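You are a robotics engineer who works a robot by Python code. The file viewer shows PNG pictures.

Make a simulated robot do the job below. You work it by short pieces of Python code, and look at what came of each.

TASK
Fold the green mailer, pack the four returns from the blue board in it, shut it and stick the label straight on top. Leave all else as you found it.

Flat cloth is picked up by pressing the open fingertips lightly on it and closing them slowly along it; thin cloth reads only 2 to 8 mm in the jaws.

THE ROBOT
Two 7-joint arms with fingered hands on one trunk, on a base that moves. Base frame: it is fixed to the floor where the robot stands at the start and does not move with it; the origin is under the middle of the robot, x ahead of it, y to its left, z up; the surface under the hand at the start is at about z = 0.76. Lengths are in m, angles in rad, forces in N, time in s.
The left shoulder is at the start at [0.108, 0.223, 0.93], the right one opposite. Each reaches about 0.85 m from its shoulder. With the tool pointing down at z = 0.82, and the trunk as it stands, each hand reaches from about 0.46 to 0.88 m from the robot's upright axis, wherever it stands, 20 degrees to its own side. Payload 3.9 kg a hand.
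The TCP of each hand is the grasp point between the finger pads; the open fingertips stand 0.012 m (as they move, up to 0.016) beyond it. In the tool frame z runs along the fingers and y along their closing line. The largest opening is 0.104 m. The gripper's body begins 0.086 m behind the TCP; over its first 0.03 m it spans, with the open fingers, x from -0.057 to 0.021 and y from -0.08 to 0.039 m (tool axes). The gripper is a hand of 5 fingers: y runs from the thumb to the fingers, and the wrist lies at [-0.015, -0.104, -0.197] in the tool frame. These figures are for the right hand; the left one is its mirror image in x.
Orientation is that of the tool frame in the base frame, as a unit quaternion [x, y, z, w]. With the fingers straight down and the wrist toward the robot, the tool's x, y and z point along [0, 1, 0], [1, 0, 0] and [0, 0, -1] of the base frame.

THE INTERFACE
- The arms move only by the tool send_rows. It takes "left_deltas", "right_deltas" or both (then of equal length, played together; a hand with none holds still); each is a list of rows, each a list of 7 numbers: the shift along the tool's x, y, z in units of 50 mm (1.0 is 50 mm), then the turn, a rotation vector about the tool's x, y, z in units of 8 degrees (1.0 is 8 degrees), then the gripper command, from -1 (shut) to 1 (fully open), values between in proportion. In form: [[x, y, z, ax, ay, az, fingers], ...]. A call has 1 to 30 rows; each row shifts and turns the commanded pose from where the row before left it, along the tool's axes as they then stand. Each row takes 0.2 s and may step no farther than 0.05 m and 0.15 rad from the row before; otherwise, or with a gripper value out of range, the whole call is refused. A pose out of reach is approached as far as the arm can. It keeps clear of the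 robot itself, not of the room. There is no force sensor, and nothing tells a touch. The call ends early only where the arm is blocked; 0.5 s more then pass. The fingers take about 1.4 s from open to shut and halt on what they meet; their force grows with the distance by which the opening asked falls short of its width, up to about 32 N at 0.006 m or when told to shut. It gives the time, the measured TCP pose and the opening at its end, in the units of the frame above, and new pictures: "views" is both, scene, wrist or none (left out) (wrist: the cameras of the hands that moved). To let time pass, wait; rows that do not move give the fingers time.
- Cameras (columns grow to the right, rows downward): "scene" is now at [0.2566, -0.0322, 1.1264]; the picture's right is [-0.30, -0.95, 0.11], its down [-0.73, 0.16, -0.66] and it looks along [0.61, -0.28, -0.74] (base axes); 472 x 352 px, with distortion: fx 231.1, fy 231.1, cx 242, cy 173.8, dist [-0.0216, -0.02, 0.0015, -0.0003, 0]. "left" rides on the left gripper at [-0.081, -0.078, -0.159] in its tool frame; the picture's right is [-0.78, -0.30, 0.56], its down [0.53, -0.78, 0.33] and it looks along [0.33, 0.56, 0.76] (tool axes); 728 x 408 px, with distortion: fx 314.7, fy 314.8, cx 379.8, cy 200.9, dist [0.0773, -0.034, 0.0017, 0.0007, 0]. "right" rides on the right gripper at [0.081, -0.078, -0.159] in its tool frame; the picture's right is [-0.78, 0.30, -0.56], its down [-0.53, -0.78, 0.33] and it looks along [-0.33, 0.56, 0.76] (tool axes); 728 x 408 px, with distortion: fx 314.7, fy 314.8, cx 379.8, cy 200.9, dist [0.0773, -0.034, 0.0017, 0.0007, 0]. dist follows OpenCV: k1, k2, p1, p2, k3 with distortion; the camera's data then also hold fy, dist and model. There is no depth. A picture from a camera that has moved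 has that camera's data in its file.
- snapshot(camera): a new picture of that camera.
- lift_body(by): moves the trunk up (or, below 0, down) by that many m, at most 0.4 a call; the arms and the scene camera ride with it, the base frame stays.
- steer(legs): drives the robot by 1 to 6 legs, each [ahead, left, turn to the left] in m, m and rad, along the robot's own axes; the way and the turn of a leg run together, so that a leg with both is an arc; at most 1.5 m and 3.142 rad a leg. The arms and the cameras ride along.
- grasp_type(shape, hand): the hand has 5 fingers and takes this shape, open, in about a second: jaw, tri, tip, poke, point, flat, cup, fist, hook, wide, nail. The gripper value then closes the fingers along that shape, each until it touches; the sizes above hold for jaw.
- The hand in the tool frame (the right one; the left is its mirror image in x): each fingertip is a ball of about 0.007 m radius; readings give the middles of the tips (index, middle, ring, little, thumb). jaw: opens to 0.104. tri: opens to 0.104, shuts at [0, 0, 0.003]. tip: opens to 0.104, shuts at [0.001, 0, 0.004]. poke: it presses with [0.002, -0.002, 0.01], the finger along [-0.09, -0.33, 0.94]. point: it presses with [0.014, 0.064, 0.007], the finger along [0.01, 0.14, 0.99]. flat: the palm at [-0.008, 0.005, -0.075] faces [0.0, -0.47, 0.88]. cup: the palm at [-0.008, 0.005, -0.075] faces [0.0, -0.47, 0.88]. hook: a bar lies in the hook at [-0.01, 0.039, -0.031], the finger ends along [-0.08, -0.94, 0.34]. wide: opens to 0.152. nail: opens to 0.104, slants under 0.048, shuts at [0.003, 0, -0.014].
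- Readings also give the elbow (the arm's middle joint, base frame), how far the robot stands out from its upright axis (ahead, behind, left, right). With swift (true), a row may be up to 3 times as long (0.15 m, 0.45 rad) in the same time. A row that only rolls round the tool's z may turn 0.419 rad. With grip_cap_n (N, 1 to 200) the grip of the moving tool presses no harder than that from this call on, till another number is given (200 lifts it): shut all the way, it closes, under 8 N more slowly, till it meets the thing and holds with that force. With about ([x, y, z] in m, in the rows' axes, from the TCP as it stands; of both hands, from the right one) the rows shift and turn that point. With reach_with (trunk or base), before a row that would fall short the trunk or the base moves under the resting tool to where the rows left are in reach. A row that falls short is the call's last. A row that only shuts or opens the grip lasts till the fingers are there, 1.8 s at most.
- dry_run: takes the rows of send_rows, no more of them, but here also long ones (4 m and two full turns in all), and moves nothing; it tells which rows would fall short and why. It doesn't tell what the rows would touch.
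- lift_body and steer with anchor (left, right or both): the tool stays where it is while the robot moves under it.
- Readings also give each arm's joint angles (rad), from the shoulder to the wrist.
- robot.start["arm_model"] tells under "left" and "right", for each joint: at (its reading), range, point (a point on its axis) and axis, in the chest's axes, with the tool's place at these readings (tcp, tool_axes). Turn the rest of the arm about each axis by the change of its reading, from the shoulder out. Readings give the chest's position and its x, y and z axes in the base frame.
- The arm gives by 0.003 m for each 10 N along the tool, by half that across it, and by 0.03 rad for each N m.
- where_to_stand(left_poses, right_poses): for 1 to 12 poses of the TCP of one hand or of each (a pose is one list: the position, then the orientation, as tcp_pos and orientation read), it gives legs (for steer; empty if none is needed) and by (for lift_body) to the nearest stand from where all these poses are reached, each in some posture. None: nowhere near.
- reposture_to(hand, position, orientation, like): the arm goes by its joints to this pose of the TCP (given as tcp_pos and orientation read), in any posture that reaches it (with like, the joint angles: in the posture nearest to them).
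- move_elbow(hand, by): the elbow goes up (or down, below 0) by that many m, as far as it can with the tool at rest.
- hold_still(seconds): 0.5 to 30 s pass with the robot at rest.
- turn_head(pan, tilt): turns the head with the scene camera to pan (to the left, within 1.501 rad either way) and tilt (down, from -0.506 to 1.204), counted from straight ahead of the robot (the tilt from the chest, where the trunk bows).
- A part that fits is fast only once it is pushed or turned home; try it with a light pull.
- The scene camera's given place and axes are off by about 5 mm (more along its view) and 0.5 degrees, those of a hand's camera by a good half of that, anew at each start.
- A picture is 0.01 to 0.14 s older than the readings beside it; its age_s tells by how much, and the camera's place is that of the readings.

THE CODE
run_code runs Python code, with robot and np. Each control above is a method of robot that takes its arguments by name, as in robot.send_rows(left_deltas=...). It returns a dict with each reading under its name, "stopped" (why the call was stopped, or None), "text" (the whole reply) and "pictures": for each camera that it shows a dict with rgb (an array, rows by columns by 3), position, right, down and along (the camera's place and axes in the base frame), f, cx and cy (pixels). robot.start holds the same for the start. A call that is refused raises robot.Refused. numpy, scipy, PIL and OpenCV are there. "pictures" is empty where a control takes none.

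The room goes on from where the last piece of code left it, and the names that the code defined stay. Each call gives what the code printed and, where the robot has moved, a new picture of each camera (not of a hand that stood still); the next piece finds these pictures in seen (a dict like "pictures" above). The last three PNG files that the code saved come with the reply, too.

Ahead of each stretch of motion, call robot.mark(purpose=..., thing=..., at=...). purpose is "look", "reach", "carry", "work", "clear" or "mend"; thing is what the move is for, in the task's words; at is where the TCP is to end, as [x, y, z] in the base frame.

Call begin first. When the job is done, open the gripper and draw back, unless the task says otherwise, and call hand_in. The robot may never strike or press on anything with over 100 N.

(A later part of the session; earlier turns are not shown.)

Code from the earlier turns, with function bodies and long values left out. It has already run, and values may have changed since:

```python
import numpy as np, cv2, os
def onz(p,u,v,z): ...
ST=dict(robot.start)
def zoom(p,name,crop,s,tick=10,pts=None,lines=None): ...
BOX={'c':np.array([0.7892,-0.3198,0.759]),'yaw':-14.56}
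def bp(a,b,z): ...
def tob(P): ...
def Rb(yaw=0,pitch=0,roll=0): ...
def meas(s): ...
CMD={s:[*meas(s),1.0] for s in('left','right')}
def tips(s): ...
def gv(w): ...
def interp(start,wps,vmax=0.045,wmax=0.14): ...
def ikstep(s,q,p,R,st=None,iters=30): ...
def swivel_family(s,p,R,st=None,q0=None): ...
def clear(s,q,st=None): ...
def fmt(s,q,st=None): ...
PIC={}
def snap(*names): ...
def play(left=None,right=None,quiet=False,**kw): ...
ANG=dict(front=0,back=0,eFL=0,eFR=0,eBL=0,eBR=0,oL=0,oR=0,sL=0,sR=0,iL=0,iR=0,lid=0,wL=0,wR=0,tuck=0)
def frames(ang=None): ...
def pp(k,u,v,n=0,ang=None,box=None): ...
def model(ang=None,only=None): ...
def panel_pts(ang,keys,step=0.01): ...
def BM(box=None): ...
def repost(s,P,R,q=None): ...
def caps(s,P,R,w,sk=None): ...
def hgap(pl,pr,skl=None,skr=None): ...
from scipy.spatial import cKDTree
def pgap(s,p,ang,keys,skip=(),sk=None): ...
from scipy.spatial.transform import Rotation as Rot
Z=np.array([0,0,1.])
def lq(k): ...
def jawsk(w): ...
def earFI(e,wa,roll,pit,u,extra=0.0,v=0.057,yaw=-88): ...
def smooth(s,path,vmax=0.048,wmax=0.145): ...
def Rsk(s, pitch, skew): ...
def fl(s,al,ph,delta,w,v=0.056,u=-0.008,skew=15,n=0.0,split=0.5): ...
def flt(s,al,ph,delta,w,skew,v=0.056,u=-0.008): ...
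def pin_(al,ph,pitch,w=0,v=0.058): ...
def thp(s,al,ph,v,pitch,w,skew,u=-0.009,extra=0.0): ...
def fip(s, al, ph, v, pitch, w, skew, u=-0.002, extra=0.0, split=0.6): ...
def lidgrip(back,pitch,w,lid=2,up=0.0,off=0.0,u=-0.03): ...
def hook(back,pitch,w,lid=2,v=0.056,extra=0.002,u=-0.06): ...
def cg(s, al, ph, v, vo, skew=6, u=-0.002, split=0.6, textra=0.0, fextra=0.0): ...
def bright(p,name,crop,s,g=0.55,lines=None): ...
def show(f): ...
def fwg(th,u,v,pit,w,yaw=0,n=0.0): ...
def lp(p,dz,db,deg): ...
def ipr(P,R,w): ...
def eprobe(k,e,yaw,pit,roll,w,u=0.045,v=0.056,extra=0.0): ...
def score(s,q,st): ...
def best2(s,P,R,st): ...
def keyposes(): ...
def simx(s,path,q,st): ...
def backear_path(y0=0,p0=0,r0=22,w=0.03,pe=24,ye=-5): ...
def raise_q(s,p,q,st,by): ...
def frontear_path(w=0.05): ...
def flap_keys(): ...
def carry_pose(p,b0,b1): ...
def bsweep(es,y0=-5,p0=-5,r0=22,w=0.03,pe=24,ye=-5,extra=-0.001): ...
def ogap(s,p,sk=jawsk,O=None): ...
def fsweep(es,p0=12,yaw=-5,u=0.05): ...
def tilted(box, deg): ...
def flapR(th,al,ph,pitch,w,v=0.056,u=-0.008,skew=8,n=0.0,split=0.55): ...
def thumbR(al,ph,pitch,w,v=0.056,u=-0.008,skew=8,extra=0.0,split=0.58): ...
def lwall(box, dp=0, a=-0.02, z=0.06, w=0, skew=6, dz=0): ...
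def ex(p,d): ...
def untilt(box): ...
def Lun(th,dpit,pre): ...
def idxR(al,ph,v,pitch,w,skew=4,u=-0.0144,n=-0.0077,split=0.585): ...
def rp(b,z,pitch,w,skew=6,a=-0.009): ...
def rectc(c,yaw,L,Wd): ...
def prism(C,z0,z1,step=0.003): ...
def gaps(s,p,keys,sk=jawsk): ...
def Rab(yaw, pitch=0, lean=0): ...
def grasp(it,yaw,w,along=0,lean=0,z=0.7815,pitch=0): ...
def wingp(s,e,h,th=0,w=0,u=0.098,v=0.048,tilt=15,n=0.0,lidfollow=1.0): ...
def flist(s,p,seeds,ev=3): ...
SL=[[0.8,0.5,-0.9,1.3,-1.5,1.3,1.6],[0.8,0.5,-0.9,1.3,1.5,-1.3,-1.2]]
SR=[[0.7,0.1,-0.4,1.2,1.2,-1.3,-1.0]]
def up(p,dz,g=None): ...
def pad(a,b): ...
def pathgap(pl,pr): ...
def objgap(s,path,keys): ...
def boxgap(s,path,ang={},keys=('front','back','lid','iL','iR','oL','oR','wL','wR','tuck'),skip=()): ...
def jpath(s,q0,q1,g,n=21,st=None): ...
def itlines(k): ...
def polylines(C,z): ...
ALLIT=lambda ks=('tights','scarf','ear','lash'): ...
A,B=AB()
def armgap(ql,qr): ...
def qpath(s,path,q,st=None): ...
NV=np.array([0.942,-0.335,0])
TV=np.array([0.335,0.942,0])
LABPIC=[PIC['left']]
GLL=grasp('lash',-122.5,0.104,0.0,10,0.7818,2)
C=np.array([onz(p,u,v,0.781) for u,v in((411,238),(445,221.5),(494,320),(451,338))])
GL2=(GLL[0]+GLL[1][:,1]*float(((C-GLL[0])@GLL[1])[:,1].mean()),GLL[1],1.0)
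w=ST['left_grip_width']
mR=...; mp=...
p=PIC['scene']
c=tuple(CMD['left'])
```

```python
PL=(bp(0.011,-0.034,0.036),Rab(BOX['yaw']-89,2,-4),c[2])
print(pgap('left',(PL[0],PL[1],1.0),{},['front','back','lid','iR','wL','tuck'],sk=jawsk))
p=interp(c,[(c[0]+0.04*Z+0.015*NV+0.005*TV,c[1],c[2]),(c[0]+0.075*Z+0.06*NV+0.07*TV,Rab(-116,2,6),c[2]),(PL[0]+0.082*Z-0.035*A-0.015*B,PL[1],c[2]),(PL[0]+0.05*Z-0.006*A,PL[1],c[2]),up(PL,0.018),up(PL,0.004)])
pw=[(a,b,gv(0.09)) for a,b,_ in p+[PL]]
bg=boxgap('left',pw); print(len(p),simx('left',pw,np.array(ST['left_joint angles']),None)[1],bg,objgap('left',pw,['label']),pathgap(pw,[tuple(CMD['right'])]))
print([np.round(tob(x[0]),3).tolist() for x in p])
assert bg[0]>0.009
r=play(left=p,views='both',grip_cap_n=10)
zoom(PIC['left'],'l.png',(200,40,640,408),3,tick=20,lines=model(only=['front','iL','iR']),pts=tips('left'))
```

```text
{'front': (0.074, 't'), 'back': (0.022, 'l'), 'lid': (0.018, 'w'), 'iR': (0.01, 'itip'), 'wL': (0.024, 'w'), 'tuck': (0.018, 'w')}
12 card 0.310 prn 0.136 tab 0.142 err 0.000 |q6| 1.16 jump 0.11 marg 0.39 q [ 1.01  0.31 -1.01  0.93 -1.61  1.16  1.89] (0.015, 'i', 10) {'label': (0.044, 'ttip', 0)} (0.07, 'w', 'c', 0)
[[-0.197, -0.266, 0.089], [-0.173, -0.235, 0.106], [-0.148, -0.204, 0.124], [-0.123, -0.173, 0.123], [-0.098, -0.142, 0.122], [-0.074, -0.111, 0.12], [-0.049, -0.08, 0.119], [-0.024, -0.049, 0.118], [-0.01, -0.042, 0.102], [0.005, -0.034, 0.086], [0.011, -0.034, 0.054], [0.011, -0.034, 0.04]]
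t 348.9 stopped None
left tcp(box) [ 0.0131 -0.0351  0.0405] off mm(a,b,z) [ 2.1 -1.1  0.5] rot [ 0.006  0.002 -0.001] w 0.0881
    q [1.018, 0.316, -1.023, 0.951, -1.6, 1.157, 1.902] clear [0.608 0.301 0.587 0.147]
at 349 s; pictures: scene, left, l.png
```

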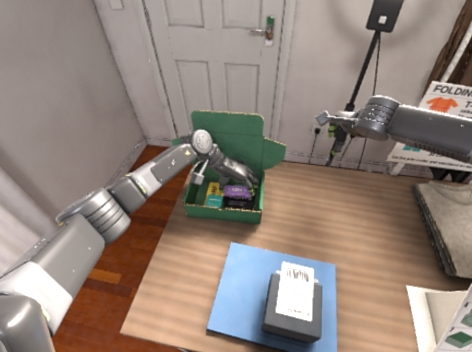

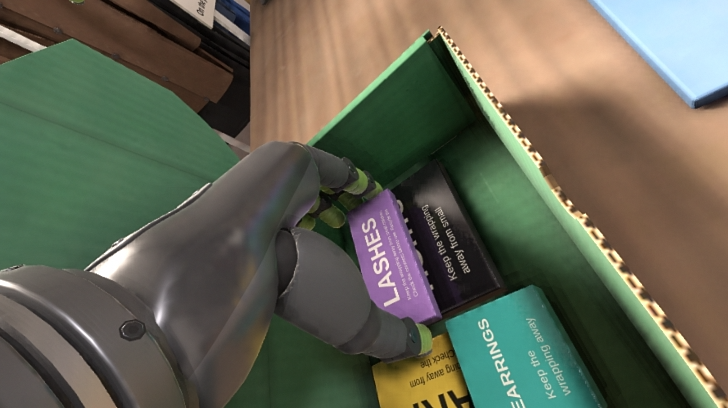

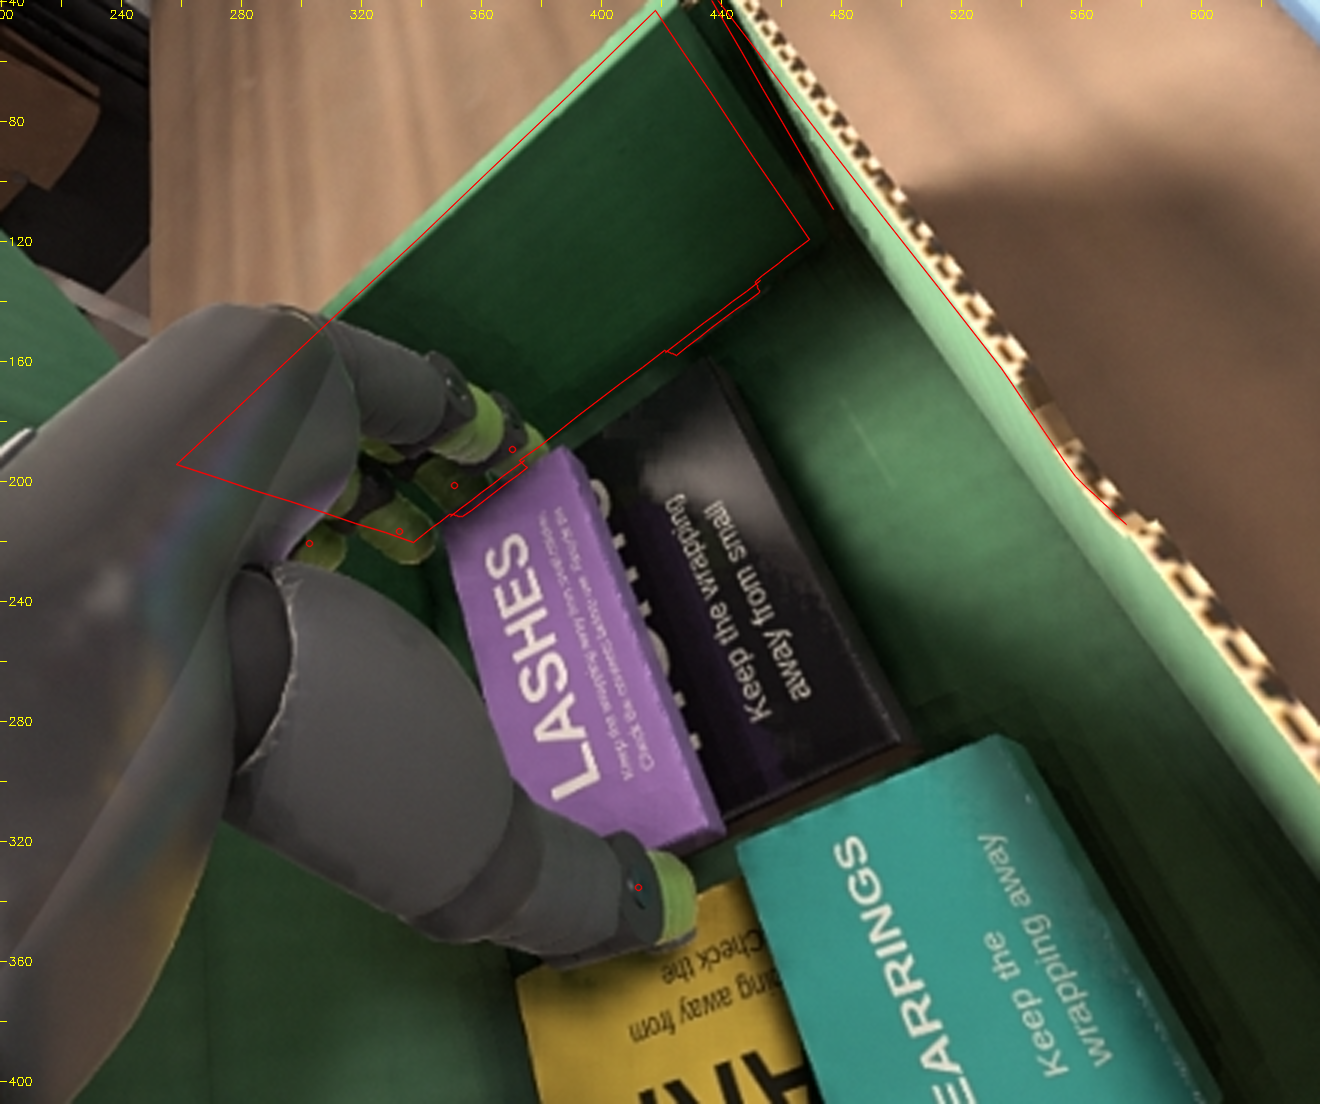

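```python
qL=np.array(ST['left_joint angles']); qR=np.array(ST['right_joint angles'])
print(SL,SR)
TK={'tuck':53}
def wp(s,e,h,th,w,**k):
    p,a=wingp(s,e,h,th,w,**k); a.update(TK); a['wL']=a['wR']=e; return p,a
for tilt in (45,55,70):
  for e,h,th in((0,15,2),(45,35,4),(92,55,8),(92,55,48)):
    out=[]
    for s in('right','left'):
        p,a=wp(s,e,h,th,0.004,tilt=tilt,u=0.1,v=0.045,lidfollow=0.3)
        f=swivel_family(s,p[0],p[1],None,[1.7,0.5,-1.9,1.4,0.9,-0.9,1.2])
        g=pgap(s,p,a,['lid','tuck','o'+s[0].upper(),'front'],sk=jawsk)
        print(tilt,e,h,th,s,np.round(tob(p[0]),3),{k:v for k,v in g.items() if v[0]<0.03},len(f))
        for q in f[:7:3]: print('       ',fmt(s,q))
```

```text
6  0.47 -1.14  1.73  0.19 -1.18  2.08] elbow [ 0.46  -0.345  1.021] card/printer/sign/table [0.056 0.213 0.429 0.241]
45 45 35 4 left [0.047 0.137 0.178] {'lid': (0.027, 'itip')} 21
        [ 1.89  0.85 -2.42  1.76  0.17 -0.52  2.9 ] elbow [0.648 0.45  1.244] card/printer/sign/table [0.702 0.421 0.776 0.241]
        [ 1.59  0.99 -1.97  1.76  0.36 -0.59  2.45] elbow [0.631 0.48  1.184] card/printer/sign/table [0.702 0.421 0.776 0.241]
        [ 1.2   1.02 -1.46  1.76  0.48 -0.68  2.11] elbow [0.612 0.49  1.123] card/printer/sign/table [0.702 0.421 0.776 0.241]
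45 92 55 8 right [ 0.028 -0.104  0.173] {'lid': (0.026, 'itip')} 0
45 92 55 8 left [0.028 0.104 0.173] {'lid': (0.026, 'itip')} 17
        [ 1.7   0.76 -2.18  1.91  0.3  -1.13  2.97] elbow [0.668 0.42  1.208] card/printer/sign/table [0.631 0.34  0.726 0.234]
        [ 1.31  0.86 -1.65  1.91  0.23 -1.21  2.65] elbow [0.645 0.448 1.126] card/printer/sign/table [0.631 0.34  0.726 0.234]
        [ 0.9   0.81 -1.13  1.91  0.15 -1.27  2.34] elbow [0.613 0.446 1.046] card/printer/sign/table [0.631 0.34  0.726 0.234]
45 92 55 48 right [-0.018 -0.104  0.114] {'lid': (0.025, 'itip'), 'tuck': (0.001, 't'), 'oR': (0.006, 'rtip')} 0
45 92 55 48 left [-0.018  0.104  0.114] {'lid': (0.025, 'itip'), 'tuck': (0.001, 't'), 'oL': (0.006, 'rtip')} 15
        [ 1.03  0.88 -1.7   1.95 -0.3  -1.27  2.94] elbow [0.617 0.46  1.07 ] card/printer/sign/table [0.621 0.278 0.747 0.154]
        [ 0.61  0.84 -1.17  1.95 -0.38 -1.17  2.64] elbow [0.564 0.466 1.004] card/printer/sign/table [0.621 0.278 0.747 0.154]
        [ 0.26  0.64 -0.68  1.95 -0.43 -1.03  2.28] elbow [0.497 0.437 0.934] card/printer/sign/table [0.621 0.278 0.747 0.154]
55 0 15 2 right [ 0.083 -0.15   0.18 ] {} 17
        [ 1.92  0.31 -2.44  1.48  0.67 -0.37  2.55] elbow [ 0.527 -0.319  1.278] card/printer/sign/table [0.266 0.31  0.38  0.258]
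        [ 1.68  0.48 -2.03  1.48  0.8  -0.57  2.06] elbow [ 0.509 -0.363  1.211] card/printer/sign/table [0.199 0.31  0.38  0.258]
        [ 1.35  0.54 -1.52  1.48  0.76 -0.8   1.71] elbow [ 0.489 -0.374  1.125] card/printer/sign/table [0.114 0.295 0.38  0.258]
55 0 15 2 left [0.083 0.151 0.18 ] {} 22
        [ 1.92  0.74 -2.48  1.41  1.74 -0.1   1.12] elbow [0.662 0.419 1.258] card/printer/sign/table [0.702 0.461 0.785 0.258]
        [ 1.65  0.88 -1.99  1.41  1.44 -0.35  1.14] elbow [0.65  0.453 1.198] card/printer/sign/table [0.702 0.461 0.785 0.258]
        [ 1.29  0.91 -1.41  1.41  1.27 -0.59  1.02] elbow [0.637 0.462 1.131] card/printer/sign/table [0.702 0.461 0.785 0.258]
55 45 35 4 right [ 0.047 -0.137  0.178] {'lid': (0.027, 'itip')} 17
        [ 1.98  0.17 -2.46  1.68  0.71 -0.8   2.95] elbow [ 0.542 -0.276  1.3  ] card/printer/sign/table [0.293 0.264 0.435 0.255]
        [ 1.68  0.4  -2.02  1.68  0.62 -1.05  2.56] elbow [ 0.525 -0.341  1.211] card/printer/sign/table [0.209 0.264 0.422 0.255]
        [ 1.32  0.47 -1.53  1.68  0.46 -1.24  2.22] elbow [ 0.502 -0.355  1.111] card/printer/sign/table [0.114 0.264 0.425 0.255]
55 45 35 4 left [0.047 0.137 0.178] {'lid': (0.027, 'itip')} 20
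        [ 1.93  0.8  -2.4   1.75  0.53 -0.6   2.52] elbow [0.654 0.435 1.258] card/printer/sign/table [0.702 0.422 0.764 0.255]
        [ 1.6   0.94 -1.9   1.75  0.61 -0.75  2.15] elbow [0.64  0.468 1.187] card/printer/sign/table [0.702 0.422 0.764 0.255]
        [ 1.19  0.96 -1.36  1.75  0.61 -0.9   1.87] elbow [0.623 0.475 1.117] card/printer/sign/table [0.702 0.422 0.764 0.255]
55 92 55 8 right [ 0.028 -0.104  0.173] {'lid': (0.026, 'itip'), 'tuck': (0.024, 't')} 0
55 92 55 8 left [0.028 0.104 0.173] {'lid': (0.026, 'itip'), 'tuck': (0.024, 't')} 18
        [ 1.91  0.61 -2.38  1.87  0.59 -1.06  2.93] elbow [0.677 0.378 1.265] card/printer/sign/table [0.623 0.349 0.716 0.248]
        [ 1.56  0.78 -1.88  1.87  0.49 -1.24  2.6 ] elbow [0.666 0.424 1.177] card/printer/sign/table [0.623 0.349 0.716 0.248]
        [ 1.15  0.8  -1.36  1.87  0.36 -1.37  2.31] elbow [0.643 0.433 1.092] card/printer/sign/table [0.623 0.349 0.716 0.248]
55 92 55 48 right [-0.018 -0.104  0.114] {'lid': (0.024, 'i'), 'tuck': (-0.011, 't'), 'oR': (0.009, 'rtip')} 0
55 92 55 48 left [-0.018  0.104  0.114] {'lid': (0.024, 'i'), 'tuck': (-0.011, 't'), 'oL': (0.009, 'rtip')} 16
        [ 1.31  0.81 -1.95  1.97 -0.02 -1.36  2.91] elbow [0.651 0.436 1.119] card/printer/sign/table [0.608 0.28  0.738 0.17 ]
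        [ 0.9   0.85 -1.43  1.97 -0.13 -1.33  2.59] elbow [0.606 0.455 1.046] card/printer/sign/table [0.608 0.28  0.738 0.17 ]
        [ 0.5   0.73 -0.92  1.97 -0.23 -1.27  2.26] elbow [0.549 0.443 0.972] card/printer/sign/table [0.608 0.28  0.738 0.17 ]
70 0 15 2 right [ 0.083 -0.15   0.18 ] {} 16
        [ 1.95  0.2  -2.43  1.41  1.18 -0.54  2.  ] elbow [ 0.541 -0.284  1.293] card/printer/sign/table [0.286 0.327 0.398 0.274]
        [ 1.68  0.39 -1.94  1.41  0.99 -0.85  1.75] elbow [ 0.528 -0.337  1.212] card/printer/sign/table [0.211 0.327 0.397 0.274]
        [ 1.35  0.42 -1.42  1.41  0.76 -1.1   1.5 ] elbow [ 0.514 -0.343  1.121] card/printer/sign/table [0.133 0.303 0.397 0.274]
70 0 15 2 left [0.083 0.151 0.18 ] {} 20
        [ 1.93  0.69 -2.38  1.43  1.35 -0.42  1.37] elbow [0.668 0.403 1.264] card/printer/sign/table [0.702 0.461 0.763 0.274]
        [ 1.61  0.83 -1.82  1.43  1.17 -0.69  1.21] elbow [0.66  0.436 1.191] card/printer/sign/table [0.702 0.461 0.763 0.274]
        [ 1.25  0.82 -1.26  1.43  1.   -0.93  1.04] elbow [0.65  0.437 1.118] card/printer/sign/table [0.702 0.461 0.763 0.274]
70 45 35 4 right [ 0.047 -0.137  0.178] {'lid': (0.027, 'itip'), 'tuck': (0.027, 't')} 17
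        [ 2.04  0.03 -2.51  1.54  1.2  -0.79  2.52] elbow [ 0.55  -0.229  1.321] card/printer/sign/table [0.318 0.287 0.446 0.271]
        [ 1.77  0.26 -2.06  1.54  0.95 -1.13  2.3 ] elbow [ 0.546 -0.302  1.24 ] card/printer/sign/table [0.248 0.287 0.435 0.271]
        [ 1.43  0.35 -1.59  1.54  0.68 -1.39  2.04] elbow [ 0.532 -0.324  1.142] card/printer/sign/table [0.166 0.287 0.422 0.271]
70 45 35 4 left [0.047 0.137 0.178] {'lid': (0.027, 'itip'), 'tuck': (0.027, 't')} 19
        [ 2.04  0.62 -2.5   1.68  0.92 -0.7   2.23] elbow [0.666 0.384 1.295] card/printer/sign/table [0.692 0.421 0.743 0.271]
        [ 1.72  0.81 -1.98  1.68  0.84 -0.96  1.94] elbow [0.662 0.432 1.214] card/printer/sign/table [0.692 0.421 0.743 0.271]
        [ 1.33  0.85 -1.44  1.68  0.72 -1.16  1.71] elbow [0.65  0.443 1.134] card/printer/sign/table [0.692 0.421 0.743 0.271]
70 92 55 8 right [ 0.028 -0.104  0.173] {'lid': (0.024, 'i'), 'tuck': (0.003, 't')} 15
        [ 1.98 -0.13 -2.41  1.42  1.37 -1.11  2.73] elbow [ 0.566 -0.18   1.299] card/printer/sign/table [0.325 0.269 0.505 0.265]
        [ 1.7   0.07 -1.99  1.42  1.01 -1.45  2.59] elbow [ 0.571 -0.244  1.22 ] card/printer/sign/table [0.266 0.269 0.455 0.265]
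        [ 1.39  0.14 -1.56  1.42  0.63 -1.7   2.35] elbow [ 0.559 -0.261  1.126] card/printer/sign/table [0.203 0.269 0.442 0.265]
70 92 55 8 left [0.028 0.104 0.173] {'lid': (0.025, 'itip'), 'tuck': (0.003, 't')} 18
        [ 1.99  0.47 -2.42  1.75  0.98 -1.06  2.62] elbow [0.68  0.335 1.295] card/printer/sign/table [0.61  0.362 0.688 0.265]
        [ 1.67  0.66 -1.94  1.75  0.79 -1.34  2.37] elbow [0.682 0.387 1.205] card/printer/sign/table [0.61  0.362 0.688 0.265]
        [ 1.29  0.69 -1.42  1.75  0.57 -1.54  2.12] elbow [0.668 0.399 1.116] card/printer/sign/table [0.61  0.362 0.688 0.265]
70 92 55 48 right [-0.018 -0.104  0.114] {'lid': (0.018, 'i'), 'tuck': (-0.015, 't'), 'oR': (0.014, 'rtip')} 0
70 92 55 48 left [-0.018  0.104  0.114] {'lid': (0.018, 'i'), 'tuck': (-0.015, 't'), 'oL': (0.014, 'rtip')} 17
        [ 1.72  0.58 -2.35  1.94  0.45 -1.33  2.96] elbow [0.689 0.365 1.215] card/printer/sign/table [0.587 0.282 0.721 0.19 ]
        [ 1.36  0.75 -1.86  1.94  0.28 -1.46  2.62] elbow [0.663 0.415 1.128] card/printer/sign/table [0.587 0.282 0.721 0.19 ]
        [ 0.95  0.76 -1.35  1.94  0.11 -1.52  2.31] elbow [0.624 0.429 1.046] card/printer/sign/table [0.587 0.282 0.721 0.19 ]
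at 349 s; pictures: none, as the robot has not moved
```

```python
def wang(e,th,t): 
    a=dict(ANG); a['lid']=th+(90-ANG['back']); a['wL']=a['wR']=e; a['tuck']=t; return a
def wpose(s,e,th,h,tilt,fol,w,u,v):
    k='wL' if s=='left' else 'wR'; a=wang(e,th,0)
    O,U,V,N=frames(wang(h,fol,0))[k]; M=BM()
    z=-(M@V); y=-(M@N); x=np.cross(y,z); R=np.c_[x,y,z]
    for sg in (1,-1):
        R2=R@Rot.from_rotvec([0,sg*np.radians(tilt),0]).as_matrix()
        if (R2[:,2]-R[:,2])@(M@U)*tilt<=0: break
    off=np.array([0.002*(1 if s=='right' else -1),0,0.0035])
    return (pp(k,u,v,0,a)-R2@off,R2,gv(w) if w>0 else -1.0)
def wlag(s,p,a):
    N=BM()@frames(a)['wL' if s=='left' else 'wR'][3]; return np.degrees(np.arccos(np.clip(-p[1][:,1]@N,-1,1)))
TIPS_=('itip','mtip','rtip','ltip','ttip')
print(np.unique(caps('right',np.zeros(3),np.eye(3),0.004,jawsk)[2]))
q0=np.array([1.68,0.4,-2.02,1.68,0.62,-1.05,2.3])
for (u,v) in((0.1,0.045),(0.09,0.052)):
  for th in(40,):
    a=wang(94,th,42); Ts={k:cKDTree(panel_pts(a,[k],0.004)) for k in('tuck','lid','oR','front','wR')}
    res=[]
    for h in(45,52,60,68):
      for tilt in(25,35,45,55,65):
        for fol in(10,20,30,40):
            pr_=wpose('right',94,th,h,tilt,fol,0.004,u,v); pl_=wpose('left',94,th,h,tilt,fol,0.004,u,v)
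            lag=wlag('right',pr_,a)
            if lag>46: continue
            c_,r_,n_=caps('right',pr_[0],pr_[1],0.004,jawsk); g={}
            for k,T in Ts.items():
                ok=~np.isin(n_,TIPS_) if k=='wR' else np.ones(len(n_),bool); g[k]=round(float((T.query(c_[ok])[0]-r_[ok]-0.0017).min()),3)
            if min(g['tuck'],g['lid'],g['oR'],g['front'])<0.006: continue
            hg=hgap(pl_,pr_,jawsk,jawsk)[0]
            if hg<0.01: continue
            q,e=ikstep('right',q0,pr_[0],pr_[1])
            res.append((h,tilt,fol,round(lag),g,hg,round(e,3),np.round(q,2).tolist(),np.round(clear('right',q),2).tolist()))
    print(u,v,th,len(res))
    for x in res:
        if x[6]<0.002: print('  ',x)
```

```text
0.22, -1.52, 1.68, -0.35, -1.73, 2.52], [0.13, 0.13, 0.49, 0.17])
   (52, 65, 40, 42, {'tuck': 0.025, 'lid': 0.028, 'oR': 0.024, 'front': 0.048, 'wR': -0.001}, 0.034, np.float64(0.0), [0.88, 0.21, -1.58, 1.62, -0.55, -1.72, 2.63], [0.14, 0.1, 0.5, 0.15])
   (60, 25, 10, 34, {'tuck': 0.043, 'lid': 0.029, 'oR': 0.008, 'front': 0.043, 'wR': -0.003}, 0.113, np.float64(0.0), [0.57, 0.24, -1.23, 1.65, -0.8, -1.39, 2.81], [0.12, 0.08, 0.53, 0.14])
   (60, 25, 20, 34, {'tuck': 0.052, 'lid': 0.03, 'oR': 0.007, 'front': 0.032, 'wR': -0.004}, 0.113, np.float64(0.0), [0.53, 0.22, -1.25, 1.54, -1.04, -1.34, 2.98], [0.13, 0.04, 0.53, 0.12])
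   (60, 35, 10, 34, {'tuck': 0.029, 'lid': 0.029, 'oR': 0.013, 'front': 0.046, 'wR': -0.002}, 0.099, np.float64(0.0), [0.84, 0.27, -1.48, 1.7, -0.43, -1.61, 2.82], [0.12, 0.11, 0.5, 0.16])
   (60, 35, 20, 34, {'tuck': 0.043, 'lid': 0.029, 'oR': 0.011, 'front': 0.044, 'wR': -0.002}, 0.099, np.float64(0.0), [0.59, 0.22, -1.26, 1.62, -0.83, -1.44, 2.77], [0.13, 0.07, 0.53, 0.14])
   (60, 35, 30, 34, {'tuck': 0.051, 'lid': 0.03, 'oR': 0.01, 'front': 0.032, 'wR': -0.003}, 0.099, np.float64(0.0), [0.56, 0.2, -1.3, 1.51, -1.05, -1.41, 2.94], [0.13, 0.04, 0.53, 0.12])
   (60, 45, 10, 34, {'tuck': 0.013, 'lid': 0.029, 'oR': 0.02, 'front': 0.045, 'wR': -0.001}, 0.078, np.float64(0.0), [0.91, 0.24, -1.46, 1.71, -0.23, -1.7, 2.69], [0.13, 0.14, 0.49, 0.18])
   (60, 45, 20, 34, {'tuck': 0.028, 'lid': 0.029, 'oR': 0.016, 'front': 0.047, 'wR': -0.001}, 0.078, np.float64(0.0), [0.81, 0.23, -1.46, 1.67, -0.5, -1.65, 2.74], [0.13, 0.11, 0.51, 0.16])
   (60, 45, 30, 34, {'tuck': 0.044, 'lid': 0.029, 'oR': 0.014, 'front': 0.042, 'wR': -0.001}, 0.078, np.float64(0.0), [0.59, 0.19, -1.27, 1.58, -0.89, -1.48, 2.72], [0.14, 0.07, 0.54, 0.14])
   (60, 45, 40, 34, {'tuck': 0.05, 'lid': 0.03, 'oR': 0.013, 'front': 0.031, 'wR': -0.002}, 0.078, np.float64(0.0), [0.56, 0.17, -1.3, 1.46, -1.09, -1.46, 2.9], [0.14, 0.04, 0.54, 0.11])
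   (60, 55, 20, 34, {'tuck': 0.013, 'lid': 0.028, 'oR': 0.021, 'front': 0.046, 'wR': 0.0}, 0.054, np.float64(0.0), [0.91, 0.2, -1.48, 1.67, -0.28, -1.75, 2.64], [0.14, 0.14, 0.49, 0.17])
   (60, 55, 30, 34, {'tuck': 0.028, 'lid': 0.029, 'oR': 0.018, 'front': 0.048, 'wR': 0.0}, 0.054, np.float64(0.0), [0.82, 0.2, -1.48, 1.62, -0.54, -1.71, 2.7], [0.14, 0.1, 0.51, 0.16])
   (60, 55, 40, 34, {'tuck': 0.041, 'lid': 0.029, 'oR': 0.016, 'front': 0.041, 'wR': -0.0}, 0.054, np.float64(0.0), [0.61, 0.16, -1.31, 1.53, -0.91, -1.56, 2.7], [0.15, 0.07, 0.54, 0.14])
   (60, 65, 30, 34, {'tuck': 0.012, 'lid': 0.028, 'oR': 0.023, 'front': 0.047, 'wR': 0.002}, 0.023, np.float64(0.0), [0.91, 0.16, -1.5, 1.62, -0.33, -1.81, 2.61], [0.15, 0.13, 0.5, 0.17])
   (60, 65, 40, 34, {'tuck': 0.024, 'lid': 0.029, 'oR': 0.02, 'front': 0.048, 'wR': 0.001}, 0.023, np.float64(0.0), [0.83, 0.15, -1.51, 1.56, -0.57, -1.77, 2.67], [0.15, 0.1, 0.51, 0.15])
   (68, 35, 10, 26, {'tuck': 0.027, 'lid': 0.03, 'oR': 0.011, 'front': 0.04, 'wR': 0.002}, 0.042, np.float64(0.0), [0.64, 0.14, -1.23, 1.63, -0.63, -1.64, 2.69], [0.15, 0.1, 0.55, 0.16])
   (68, 35, 20, 26, {'tuck': 0.042, 'lid': 0.03, 'oR': 0.007, 'front': 0.037, 'wR': 0.001}, 0.042, np.float64(0.0), [0.56, 0.13, -1.22, 1.55, -0.88, -1.54, 2.81], [0.16, 0.07, 0.55, 0.14])
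   (68, 35, 30, 26, {'tuck': 0.052, 'lid': 0.031, 'oR': 0.006, 'front': 0.025, 'wR': 0.001}, 0.042, np.float64(0.0), [0.4, 0.05, -1.05, 1.43, -1.24, -1.35, 2.91], [0.18, 0.04, 0.55, 0.12])
   (68, 45, 10, 26, {'tuck': 0.011, 'lid': 0.03, 'oR': 0.018, 'front': 0.039, 'wR': 0.003}, 0.027, np.float64(0.0), [0.71, 0.11, -1.21, 1.64, -0.46, -1.74, 2.55], [0.16, 0.11, 0.54, 0.18])
   (68, 45, 20, 26, {'tuck': 0.027, 'lid': 0.03, 'oR': 0.013, 'front': 0.041, 'wR': 0.002}, 0.027, np.float64(0.0), [0.65, 0.12, -1.25, 1.59, -0.67, -1.66, 2.66], [0.16, 0.09, 0.55, 0.16])
   (68, 45, 30, 26, {'tuck': 0.043, 'lid': 0.03, 'oR': 0.009, 'front': 0.037, 'wR': 0.002}, 0.027, np.float64(0.0), [0.57, 0.1, -1.24, 1.51, -0.91, -1.58, 2.78], [0.16, 0.07, 0.55, 0.14])
   (68, 45, 40, 26, {'tuck': 0.051, 'lid': 0.031, 'oR': 0.008, 'front': 0.025, 'wR': 0.001}, 0.027, np.float64(0.0), [0.43, 0.04, -1.09, 1.39, -1.25, -1.41, 2.9], [0.18, 0.04, 0.55, 0.11])
0.09 0.052 40 20
   (52, 35, 10, 42, {'tuck': 0.041, 'lid': 0.035, 'oR': 0.006, 'front': 0.043, 'wR': -0.006}, 0.145, np.float64(0.0), [0.81, 0.34, -1.46, 1.73, -0.46, -1.44, 2.78], [0.09, 0.1, 0.5, 0.15])
   (52, 45, 10, 42, {'tuck': 0.025, 'lid': 0.034, 'oR': 0.009, 'front': 0.047, 'wR': -0.005}, 0.11, np.float64(0.0), [0.91, 0.32, -1.49, 1.74, -0.24, -1.55, 2.65], [0.1, 0.13, 0.48, 0.16])
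   (52, 45, 20, 42, {'tuck': 0.04, 'lid': 0.035, 'oR': 0.008, 'front': 0.041, 'wR': -0.005}, 0.11, np.float64(0.0), [0.83, 0.31, -1.5, 1.69, -0.5, -1.51, 2.72], [0.1, 0.1, 0.5, 0.15])
   (52, 45, 30, 42, {'tuck': 0.053, 'lid': 0.035, 'oR': 0.006, 'front': 0.03, 'wR': -0.003}, 0.11, np.float64(0.0), [0.79, 0.29, -1.56, 1.6, -0.72, -1.51, 2.85], [0.11, 0.06, 0.51, 0.13])
   (52, 45, 40, 42, {'tuck': 0.058, 'lid': 0.036, 'oR': 0.006, 'front': 0.019, 'wR': -0.0}, 0.11, np.float64(0.0), [0.61, 0.25, -1.39, 1.48, -1.07, -1.39, 2.9], [0.12, 0.02, 0.53, 0.1])
   (52, 55, 10, 42, {'tuck': 0.01, 'lid': 0.031, 'oR': 0.014, 'front': 0.047, 'wR': -0.003}, 0.072, np.float64(0.0), [1.21, 0.26, -1.75, 1.72, 0.16, -1.63, 2.76], [0.14, 0.15, 0.44, 0.18])
   (52, 55, 20, 42, {'tuck': 0.023, 'lid': 0.033, 'oR': 0.012, 'front': 0.048, 'wR': -0.004}, 0.072, np.float64(0.0), [0.93, 0.27, -1.53, 1.7, -0.28, -1.63, 2.61], [0.12, 0.13, 0.48, 0.16])
   (52, 55, 30, 42, {'tuck': 0.036, 'lid': 0.034, 'oR': 0.01, 'front': 0.039, 'wR': -0.003}, 0.072, np.float64(0.0), [0.86, 0.26, -1.56, 1.64, -0.52, -1.61, 2.69], [0.12, 0.09, 0.5, 0.14])
   (52, 55, 40, 42, {'tuck': 0.047, 'lid': 0.035, 'oR': 0.009, 'front': 0.028, 'wR': -0.001}, 0.072, np.float64(0.0), [0.82, 0.24, -1.61, 1.55, -0.72, -1.61, 2.81], [0.13, 0.06, 0.51, 0.13])
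   (52, 65, 30, 42, {'tuck': 0.018, 'lid': 0.032, 'oR': 0.014, 'front': 0.047, 'wR': -0.002}, 0.033, np.float64(0.0), [0.94, 0.22, -1.57, 1.65, -0.32, -1.72, 2.57], [0.14, 0.12, 0.49, 0.16])
   (52, 65, 40, 42, {'tuck': 0.031, 'lid': 0.034, 'oR': 0.013, 'front': 0.037, 'wR': -0.001}, 0.033, np.float64(0.0), [0.86, 0.2, -1.59, 1.58, -0.56, -1.7, 2.65], [0.14, 0.09, 0.5, 0.14])
   (60, 45, 10, 34, {'tuck': 0.023, 'lid': 0.035, 'oR': 0.008, 'front': 0.041, 'wR': -0.002}, 0.077, np.float64(0.0), [0.89, 0.24, -1.46, 1.68, -0.26, -1.67, 2.7], [0.13, 0.13, 0.49, 0.16])
   (60, 45, 20, 34, {'tuck': 0.038, 'lid': 0.036, 'oR': 0.007, 'front': 0.041, 'wR': -0.002}, 0.077, np.float64(0.0), [0.79, 0.23, -1.46, 1.63, -0.52, -1.63, 2.76], [0.13, 0.1, 0.51, 0.15])
   (60, 55, 10, 34, {'tuck': 0.006, 'lid': 0.034, 'oR': 0.012, 'front': 0.041, 'wR': 0.0}, 0.053, np.float64(0.0), [1.0, 0.2, -1.49, 1.65, -0.03, -1.76, 2.62], [0.14, 0.16, 0.48, 0.18])
   (60, 55, 20, 34, {'tuck': 0.02, 'lid': 0.035, 'oR': 0.01, 'front': 0.042, 'wR': -0.001}, 0.053, np.float64(0.0), [0.89, 0.2, -1.48, 1.64, -0.3, -1.73, 2.66], [0.14, 0.13, 0.5, 0.16])
   (60, 55, 30, 34, {'tuck': 0.035, 'lid': 0.036, 'oR': 0.008, 'front': 0.04, 'wR': -0.0}, 0.053, np.float64(0.0), [0.8, 0.19, -1.49, 1.59, -0.55, -1.69, 2.73], [0.14, 0.09, 0.51, 0.14])
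   (60, 55, 40, 34, {'tuck': 0.049, 'lid': 0.036, 'oR': 0.007, 'front': 0.029, 'wR': 0.001}, 0.053, np.float64(0.0), [0.6, 0.15, -1.32, 1.49, -0.93, -1.54, 2.73], [0.15, 0.06, 0.54, 0.12])
   (60, 65, 30, 34, {'tuck': 0.017, 'lid': 0.035, 'oR': 0.012, 'front': 0.042, 'wR': 0.001}, 0.022, np.float64(0.0), [0.89, 0.16, -1.51, 1.59, -0.34, -1.79, 2.63], [0.16, 0.12, 0.5, 0.16])
   (60, 65, 40, 34, {'tuck': 0.032, 'lid': 0.036, 'oR': 0.01, 'front': 0.037, 'wR': 0.002}, 0.022, np.float64(0.0), [0.81, 0.14, -1.51, 1.53, -0.58, -1.75, 2.7], [0.16, 0.09, 0.52, 0.14])
   (68, 45, 10, 26, {'tuck': 0.02, 'lid': 0.037, 'oR': 0.007, 'front': 0.035, 'wR': 0.002}, 0.026, np.float64(0.0), [0.69, 0.11, -1.21, 1.61, -0.49, -1.71, 2.56], [0.16, 0.11, 0.55, 0.16])
at 349 s; pictures: none, as the robot has not moved
```

```python
qL=np.array(ST['left_joint angles'])
P0L=wpose('left',15,2,20,66,2,0.045,0.1,0.045)
def back(p,d,g=None): return (p[0]-d*p[1][:,2],p[1],p[2] if g is None else g)
print(np.round(tob(P0L[0]),3),np.round(P0L[1][:,2]@np.c_[A,B,Z],2))
WL2=(back(P0L,0.06)[0]+0.04*B-0.01*A,P0L[1],1.0); print(np.round(tob(WL2[0]),3))
f=swivel_family('left',WL2[0],WL2[1],None,[1.6,0.83,-1.82,1.43,1.17,-0.69,1.21])
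for q in f[::2]: print(fmt('left',q))
c=tuple(CMD['left']); c1=(c[0]-0.006*Z,c[1],1.0)
for ex in ((bp(-0.10,0.10,0.17),-80),(bp(-0.10,0.18,0.17),-75),(bp(-0.06,0.24,0.18),-70)):
    p=interp(c1,[up(c1,0.02),(c1[0]+0.07*Z-0.008*A+0.005*B,c1[1],1.0),(c1[0]+0.10*Z-0.05*A+0.04*B,c1[1],1.0),(ex[0],Rb(ex[1],2,0),1.0)])
    q1,t=simx('left',p,qL,None); print(t,boxgap('left',p))
    for q in f[3:12:3]:
        jp=jpath('left',q1,q,1.0); print('    ',np.round(q,2),boxgap('left',jp),[np.round(tob(x[0]),2).tolist() for x in jp[::4]])
```

```text
[0.07  0.152 0.182] [ 0.17 -0.38 -0.91]
[0.05  0.215 0.237]
[ 2.07  0.95 -2.35  1.59  1.35 -0.49  1.31] elbow [0.62  0.479 1.273] card/printer/sign/table [0.702 0.461 0.836 0.326]
[ 1.83  1.04 -1.98  1.59  1.26 -0.65  1.23] elbow [0.616 0.495 1.227] card/printer/sign/table [0.702 0.461 0.836 0.326]
[ 1.56  1.07 -1.6   1.59  1.19 -0.79  1.15] elbow [0.614 0.5   1.186] card/printer/sign/table [0.702 0.461 0.836 0.326]
[ 1.29  1.05 -1.22  1.59  1.11 -0.92  1.08] elbow [0.611 0.498 1.145] card/printer/sign/table [0.702 0.461 0.836 0.326]
[ 1.04  0.97 -0.85  1.59  1.01 -1.07  0.98] elbow [0.61  0.485 1.1  ] card/printer/sign/table [0.702 0.461 0.836 0.326]
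[ 0.85  0.82 -0.49  1.59  0.87 -1.23  0.85] elbow [0.608 0.455 1.049] card/printer/sign/table [0.702 0.456 0.836 0.289]
[ 0.75  0.61 -0.18  1.59  0.7  -1.41  0.67] elbow [0.608 0.404 1.003] card/printer/sign/table [0.702 0.432 0.836 0.243]
[ 0.74  0.36  0.08  1.59  0.48 -1.55  0.45] elbow [0.61  0.335 0.974] card/printer/sign/table [0.7   0.387 0.836 0.214]
[ 0.79  0.13  0.33  1.59  0.23 -1.64  0.2 ] elbow [0.614 0.262 0.971] card/printer/sign/table [0.668 0.332 0.836 0.211]
[ 0.89 -0.09  0.58  1.59 -0.03 -1.67 -0.05] elbow [0.619 0.193 0.993] card/printer/sign/table [0.614 0.288 0.802 0.233]
[ 1.04 -0.26  0.85  1.59 -0.27 -1.63 -0.29] elbow [0.624 0.137 1.035] card/printer/sign/table [0.565 0.275 0.748 0.275]
card 0.600 prn 0.302 tab 0.160 err 0.000 |q6| 1.17 jump 0.15 marg 0.67 q [ 0.94  0.92 -0.87  1.72 -1.45  1.28  2.33] (0.01, 'itip', 0)
     [ 1.7   1.06 -1.79  1.59  1.23 -0.72  1.19] (0.024, 'ttip', 14) [[-0.1, 0.1, 0.17], [-0.07, 0.02, 0.26], [-0.01, 0.01, 0.34], [0.07, 0.07, 0.36], [0.1, 0.15, 0.31], [0.05, 0.21, 0.24]]
     [ 1.29  1.05 -1.22  1.59  1.11 -0.92  1.08] (0.035, 'ttip', 13) [[-0.1, 0.1, 0.17], [-0.06, 0.03, 0.27], [0.02, 0.04, 0.36], [0.09, 0.11, 0.38], [0.11, 0.19, 0.32], [0.05, 0.21, 0.24]]
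     [ 0.93  0.91 -0.66  1.59  0.95 -1.15  0.92] (0.053, 'ttip', 9) [[-0.1, 0.1, 0.17], [-0.04, 0.03, 0.28], [0.04, 0.06, 0.39], [0.11, 0.15, 0.41], [0.12, 0.22, 0.33], [0.05, 0.21, 0.24]]
card 0.600 prn 0.302 tab 0.160 err 0.000 |q6| 1.17 jump 0.15 marg 0.73 q [ 0.88  1.06 -0.8   1.65 -1.35  1.28  2.21] (0.01, 'itip', 0)
     [ 1.7   1.06 -1.79  1.59  1.23 -0.72  1.19] (0.037, 'ttip', 13) [[-0.1, 0.18, 0.17], [-0.05, 0.09, 0.26], [0.01, 0.07, 0.34], [0.08, 0.11, 0.36], [0.1, 0.17, 0.31], [0.05, 0.21, 0.24]]
     [ 1.29  1.05 -1.22  1.59  1.11 -0.92  1.08] (0.054, 'ttip', 10) [[-0.1, 0.18, 0.17], [-0.04, 0.1, 0.27], [0.03, 0.1, 0.36], [0.1, 0.16, 0.38], [0.11, 0.21, 0.32], [0.05, 0.21, 0.24]]
     [ 0.93  0.91 -0.66  1.59  0.95 -1.15  0.92] (0.056, 'rtip', 4) [[-0.1, 0.18, 0.17], [-0.02, 0.1, 0.28], [0.05, 0.12, 0.39], [0.11, 0.2, 0.4], [0.12, 0.24, 0.33], [0.05, 0.21, 0.24]]
card 0.600 prn 0.302 tab 0.160 err 0.000 |q6| 1.17 jump 0.15 marg 0.65 q [ 0.96  1.03 -0.79  1.4  -1.34  1.36  2.1 ] (0.01, 'itip', 0)
     [ 1.7   1.06 -1.79  1.59  1.23 -0.72  1.19] (0.032, 'rtip', 4) [[-0.06, 0.24, 0.18], [-0.0, 0.14, 0.27], [0.05, 0.12, 0.36], [0.1, 0.15, 0.38], [0.11, 0.19, 0.32], [0.05, 0.21, 0.24]]
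     [ 1.29  1.05 -1.22  1.59  1.11 -0.92  1.08] (0.032, 'rtip', 4) [[-0.06, 0.24, 0.18], [0.01, 0.15, 0.28], [0.07, 0.15, 0.37], [0.12, 0.19, 0.39], [0.12, 0.23, 0.33], [0.05, 0.21, 0.24]]
     [ 0.93  0.91 -0.66  1.59  0.95 -1.15  0.92] (0.034, 'mtip', 4) [[-0.06, 0.24, 0.18], [0.02, 0.16, 0.29], [0.09, 0.17, 0.39], [0.13, 0.23, 0.41], [0.13, 0.26, 0.33], [0.05, 0.21, 0.24]]
at 349 s; pictures: none, as the robot has not moved
```

```python
for W in (bp(0.0,0.25,0.24),bp(-0.02,0.26,0.24),bp(0.02,0.28,0.24)):
  f=swivel_family('left',W,WL2[1],None,[1.6,0.83,-1.82,1.43,1.17,-0.69,1.21])
  for ex in ((bp(-0.12,0.16,0.17),-78),(bp(-0.13,0.21,0.17),-75)):
    p=interp(c1,[up(c1,0.02),(c1[0]+0.07*Z-0.008*A+0.005*B,c1[1],1.0),(c1[0]+0.10*Z-0.05*A+0.04*B,c1[1],1.0),(ex[0],Rb(ex[1],2,0),1.0)])
    q1,t=simx('left',p,qL,None); print(np.round(tob(W),2),np.round(tob(ex[0]),2),np.round(q1,2))
    for q in f[4:10:2]:
        jp=jpath('left',q1,q,1.0); print('    ',np.round(q,2),boxgap('left',jp),[np.round(tob(x[0]),2).tolist() for x in jp[4:17:4]])
```

```text
[-0.    0.25  0.24] [-0.12  0.16  0.17] [ 0.86  1.08 -0.81  1.74 -1.35  1.26  2.23]
     [ 1.58  1.25 -1.61  1.74  1.22 -0.78  1.11] (0.077, 'ttip', 12) [[-0.08, 0.08, 0.26], [-0.02, 0.08, 0.35], [0.05, 0.14, 0.37], [0.06, 0.21, 0.32]]
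     [ 1.27  1.24 -1.24  1.74  1.17 -0.88  1.06] (0.081, 'ttip', 11) [[-0.07, 0.09, 0.27], [-0.01, 0.09, 0.36], [0.06, 0.16, 0.38], [0.07, 0.23, 0.32]]
     [ 0.98  1.18 -0.86  1.74  1.11 -0.99  1.  ] (0.082, 'mtip', 0) [[-0.06, 0.09, 0.27], [0.01, 0.11, 0.37], [0.06, 0.18, 0.39], [0.07, 0.25, 0.32]]
[-0.    0.25  0.24] [-0.13  0.21  0.17] [ 0.8   1.19 -0.77  1.71 -1.27  1.25  2.14]
     [ 1.58  1.25 -1.61  1.74  1.22 -0.78  1.11] (0.082, 'rtip', 6) [[-0.07, 0.13, 0.26], [-0.01, 0.12, 0.34], [0.05, 0.17, 0.36], [0.06, 0.23, 0.32]]
     [ 1.27  1.24 -1.24  1.74  1.17 -0.88  1.06] (0.083, 'rtip', 5) [[-0.07, 0.13, 0.26], [0.0, 0.14, 0.35], [0.06, 0.19, 0.37], [0.06, 0.25, 0.32]]
     [ 0.98  1.18 -0.86  1.74  1.11 -0.99  1.  ] (0.081, 'rtip', 5) [[-0.06, 0.14, 0.27], [0.01, 0.15, 0.36], [0.06, 0.21, 0.38], [0.07, 0.26, 0.32]]
[-0.02  0.26  0.24] [-0.12  0.16  0.17] [ 0.86  1.08 -0.81  1.74 -1.35  1.26  2.23]
     [ 1.58  1.32 -1.62  1.8   1.22 -0.77  1.1 ] (0.082, 'mtip', 0) [[-0.08, 0.09, 0.26], [-0.02, 0.09, 0.35], [0.04, 0.15, 0.37], [0.05, 0.22, 0.32]]
     [ 1.26  1.31 -1.25  1.8   1.19 -0.85  1.06] (0.082, 'mtip', 0) [[-0.08, 0.09, 0.27], [-0.01, 0.1, 0.36], [0.04, 0.17, 0.38], [0.05, 0.24, 0.32]]
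     [ 0.96  1.26 -0.87  1.8   1.15 -0.95  1.01] (0.082, 'mtip', 0) [[-0.07, 0.09, 0.27], [-0.0, 0.11, 0.37], [0.05, 0.19, 0.39], [0.05, 0.25, 0.32]]
[-0.02  0.26  0.24] [-0.13  0.21  0.17] [ 0.8   1.19 -0.77  1.71 -1.27  1.25  2.14]
     [ 1.58  1.32 -1.62  1.8   1.22 -0.77  1.1 ] (0.088, 'rtip', 6) [[-0.08, 0.13, 0.26], [-0.02, 0.13, 0.34], [0.04, 0.18, 0.37], [0.04, 0.24, 0.32]]
     [ 1.26  1.31 -1.25  1.8   1.19 -0.85  1.06] (0.088, 'rtip', 6) [[-0.07, 0.14, 0.26], [-0.01, 0.14, 0.35], [0.04, 0.2, 0.37], [0.05, 0.25, 0.32]]
     [ 0.96  1.26 -0.87  1.8   1.15 -0.95  1.01] (0.087, 'rtip', 5) [[-0.07, 0.14, 0.27], [-0.0, 0.15, 0.36], [0.05, 0.22, 0.38], [0.05, 0.27, 0.32]]
[0.02 0.28 0.24] [-0.12  0.16  0.17] [ 0.86  1.08 -0.81  1.74 -1.35  1.26  2.23]
     [ 1.57  1.23 -1.61  1.6   1.33 -0.75  0.95] (0.075, 'ttip', 10) [[-0.07, 0.09, 0.26], [-0.0, 0.1, 0.35], [0.07, 0.17, 0.37], [0.08, 0.25, 0.31]]
     [ 1.28  1.21 -1.22  1.6   1.26 -0.85  0.91] (0.08, 'ttip', 9) [[-0.06, 0.09, 0.27], [0.01, 0.11, 0.36], [0.08, 0.19, 0.38], [0.09, 0.27, 0.32]]
     [ 1.    1.15 -0.84  1.6   1.18 -0.98  0.85] (0.08, 'rtip', 5) [[-0.06, 0.09, 0.27], [0.02, 0.13, 0.37], [0.08, 0.21, 0.39], [0.09, 0.28, 0.32]]
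[0.02 0.28 0.24] [-0.13  0.21  0.17] [ 0.8   1.19 -0.77  1.71 -1.27  1.25  2.14]
     [ 1.57  1.23 -1.61  1.6   1.33 -0.75  0.95] (0.076, 'rtip', 6) [[-0.07, 0.13, 0.26], [0.01, 0.14, 0.34], [0.07, 0.2, 0.36], [0.08, 0.26, 0.31]]
     [ 1.28  1.21 -1.22  1.6   1.26 -0.85  0.91] (0.078, 'rtip', 5) [[-0.06, 0.14, 0.27], [0.01, 0.16, 0.35], [0.07, 0.22, 0.37], [0.08, 0.28, 0.31]]
     [ 1.    1.15 -0.84  1.6   1.18 -0.98  0.85] (0.077, 'rtip', 5) [[-0.05, 0.14, 0.27], [0.03, 0.17, 0.37], [0.08, 0.25, 0.38], [0.08, 0.3, 0.32]]
at 349 s; pictures: none, as the robot has not moved
```

```python
c=tuple(CMD['left']); c0=(c[0]-0.0055*Z-0.001*A+0.001*B,c[1],c[2]); c1=(c0[0],c0[1],1.0)
r=play(left=[c0],views='none',grip_cap_n=10)
EX=(bp(-0.12,0.17,0.17),Rb(-78,2,0),gv(0.045))
robot.mark(purpose='clear',thing='lashes',at=[float(v) for v in EX[0]])
p=interp(c1,[up(c1,0.02),(c1[0]+0.07*Z-0.008*A+0.005*B,c1[1],1.0),(c1[0]+0.10*Z-0.05*A+0.04*B,c1[1],gv(0.085)),EX])
print(boxgap('left',p))
r=play(left=[c1]+p,views='both',grip_cap_n=10)
zoom(PIC['scene'],'s.png',(160,95,300,235),7,tick=10)
```

```text
t 349.5 stopped None
left tcp(box) [ 0.0125 -0.0324  0.0356] off mm(a,b,z) [2.5 0.6 1.1] rot [ 0.006  0.002 -0.001] w 0.088
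    q [1.011, 0.314, -1.025, 0.944, -1.6, 1.15, 1.892] clear [0.609 0.299 0.587 0.142]
(0.011, 'itip', 0)
t 354.1 stopped None
left tcp(box) [-0.1198  0.1706  0.1712] off mm(a,b,z) [0.2 0.6 1.2] rot [ 0.003 -0.001  0.002] w 0.0443
    q [0.845, 1.086, -0.782, 1.726, -1.349, 1.283, 2.211] clear [0.704 0.428 0.826 0.277]
at 354 s; pictures: scene, left, s.png
```

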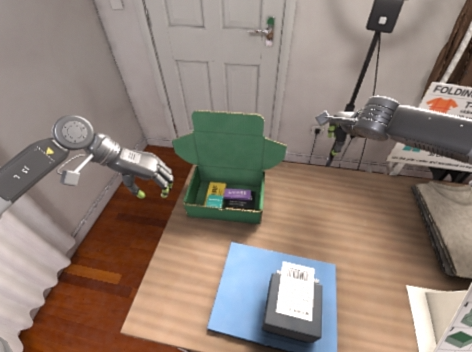

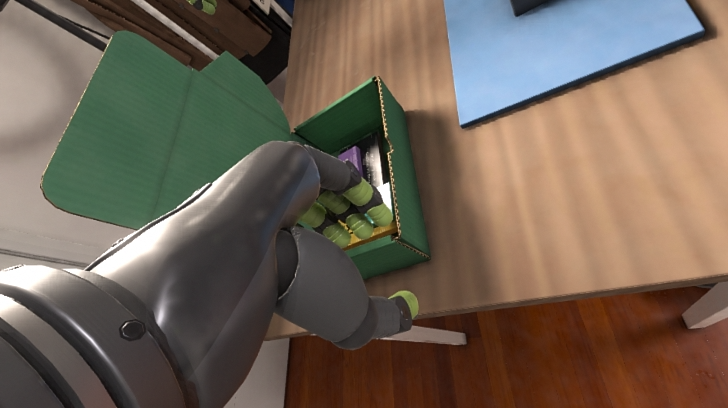

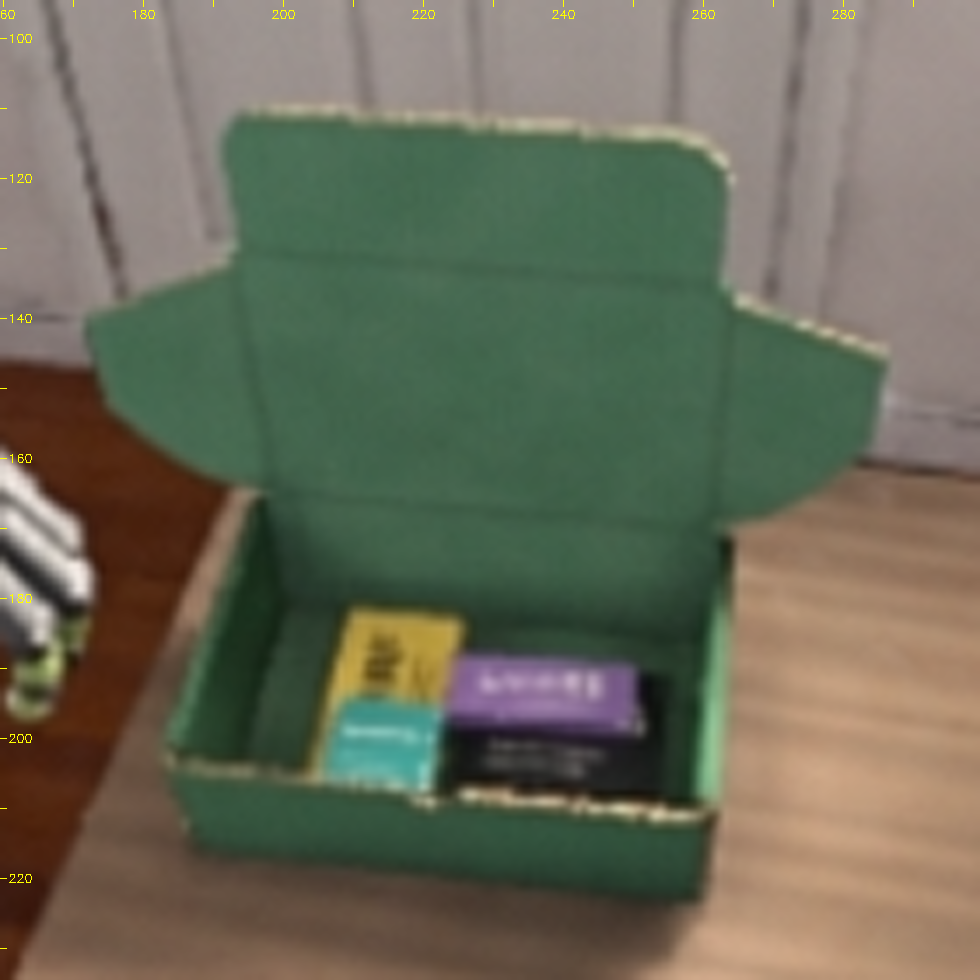

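```python
PL1=PIC['left']
W=bp(0.0,0.25,0.24)
f=swivel_family('left',W,WL2[1],None,[1.6,0.83,-1.82,1.43,1.17,-0.69,1.21]); q=f[5]; print(fmt('left',q))
jp=jpath('left',np.array(ST['left_joint angles']),q,gv(0.045)); bg=boxgap('left',jp); print(bg)
assert bg[0]>0.06
robot.mark(purpose='reach',thing='green mailer',at=[float(v) for v in W])
r=repost('left',W,WL2[1],q)
snap('left','scene')
zoom(PIC['left'],'l.png',(0,0,728,408),2,tick=20,lines=model(only=['front','back','lid','tuck','wL','wR','oL']))
zoom(PL1,'l1.png',(20,10,460,290),3,tick=20,lines=model(only=['front','lid','tuck','wR','iR']))
```

```text
[ 1.42  1.24 -1.42  1.73  1.19 -0.83  1.09] elbow [0.569 0.541 1.174] card/printer/sign/table [0.704 0.462 0.882 0.329]
(0.082, 'ttip', 11)
t 358.4 stopped None
left tcp(box) [0.0006 0.2491 0.2398] off mm(a,b,z) [ 0.6 -0.9 -0.2] rot [ 0.    -0.001  0.004] w 0.045
    q [1.335, 1.243, -1.318, 1.742, 1.171, -0.853, 1.082] clear [0.704 0.462 0.883 0.329]
at 358 s; pictures: scene, left, l.png, l1.png
```

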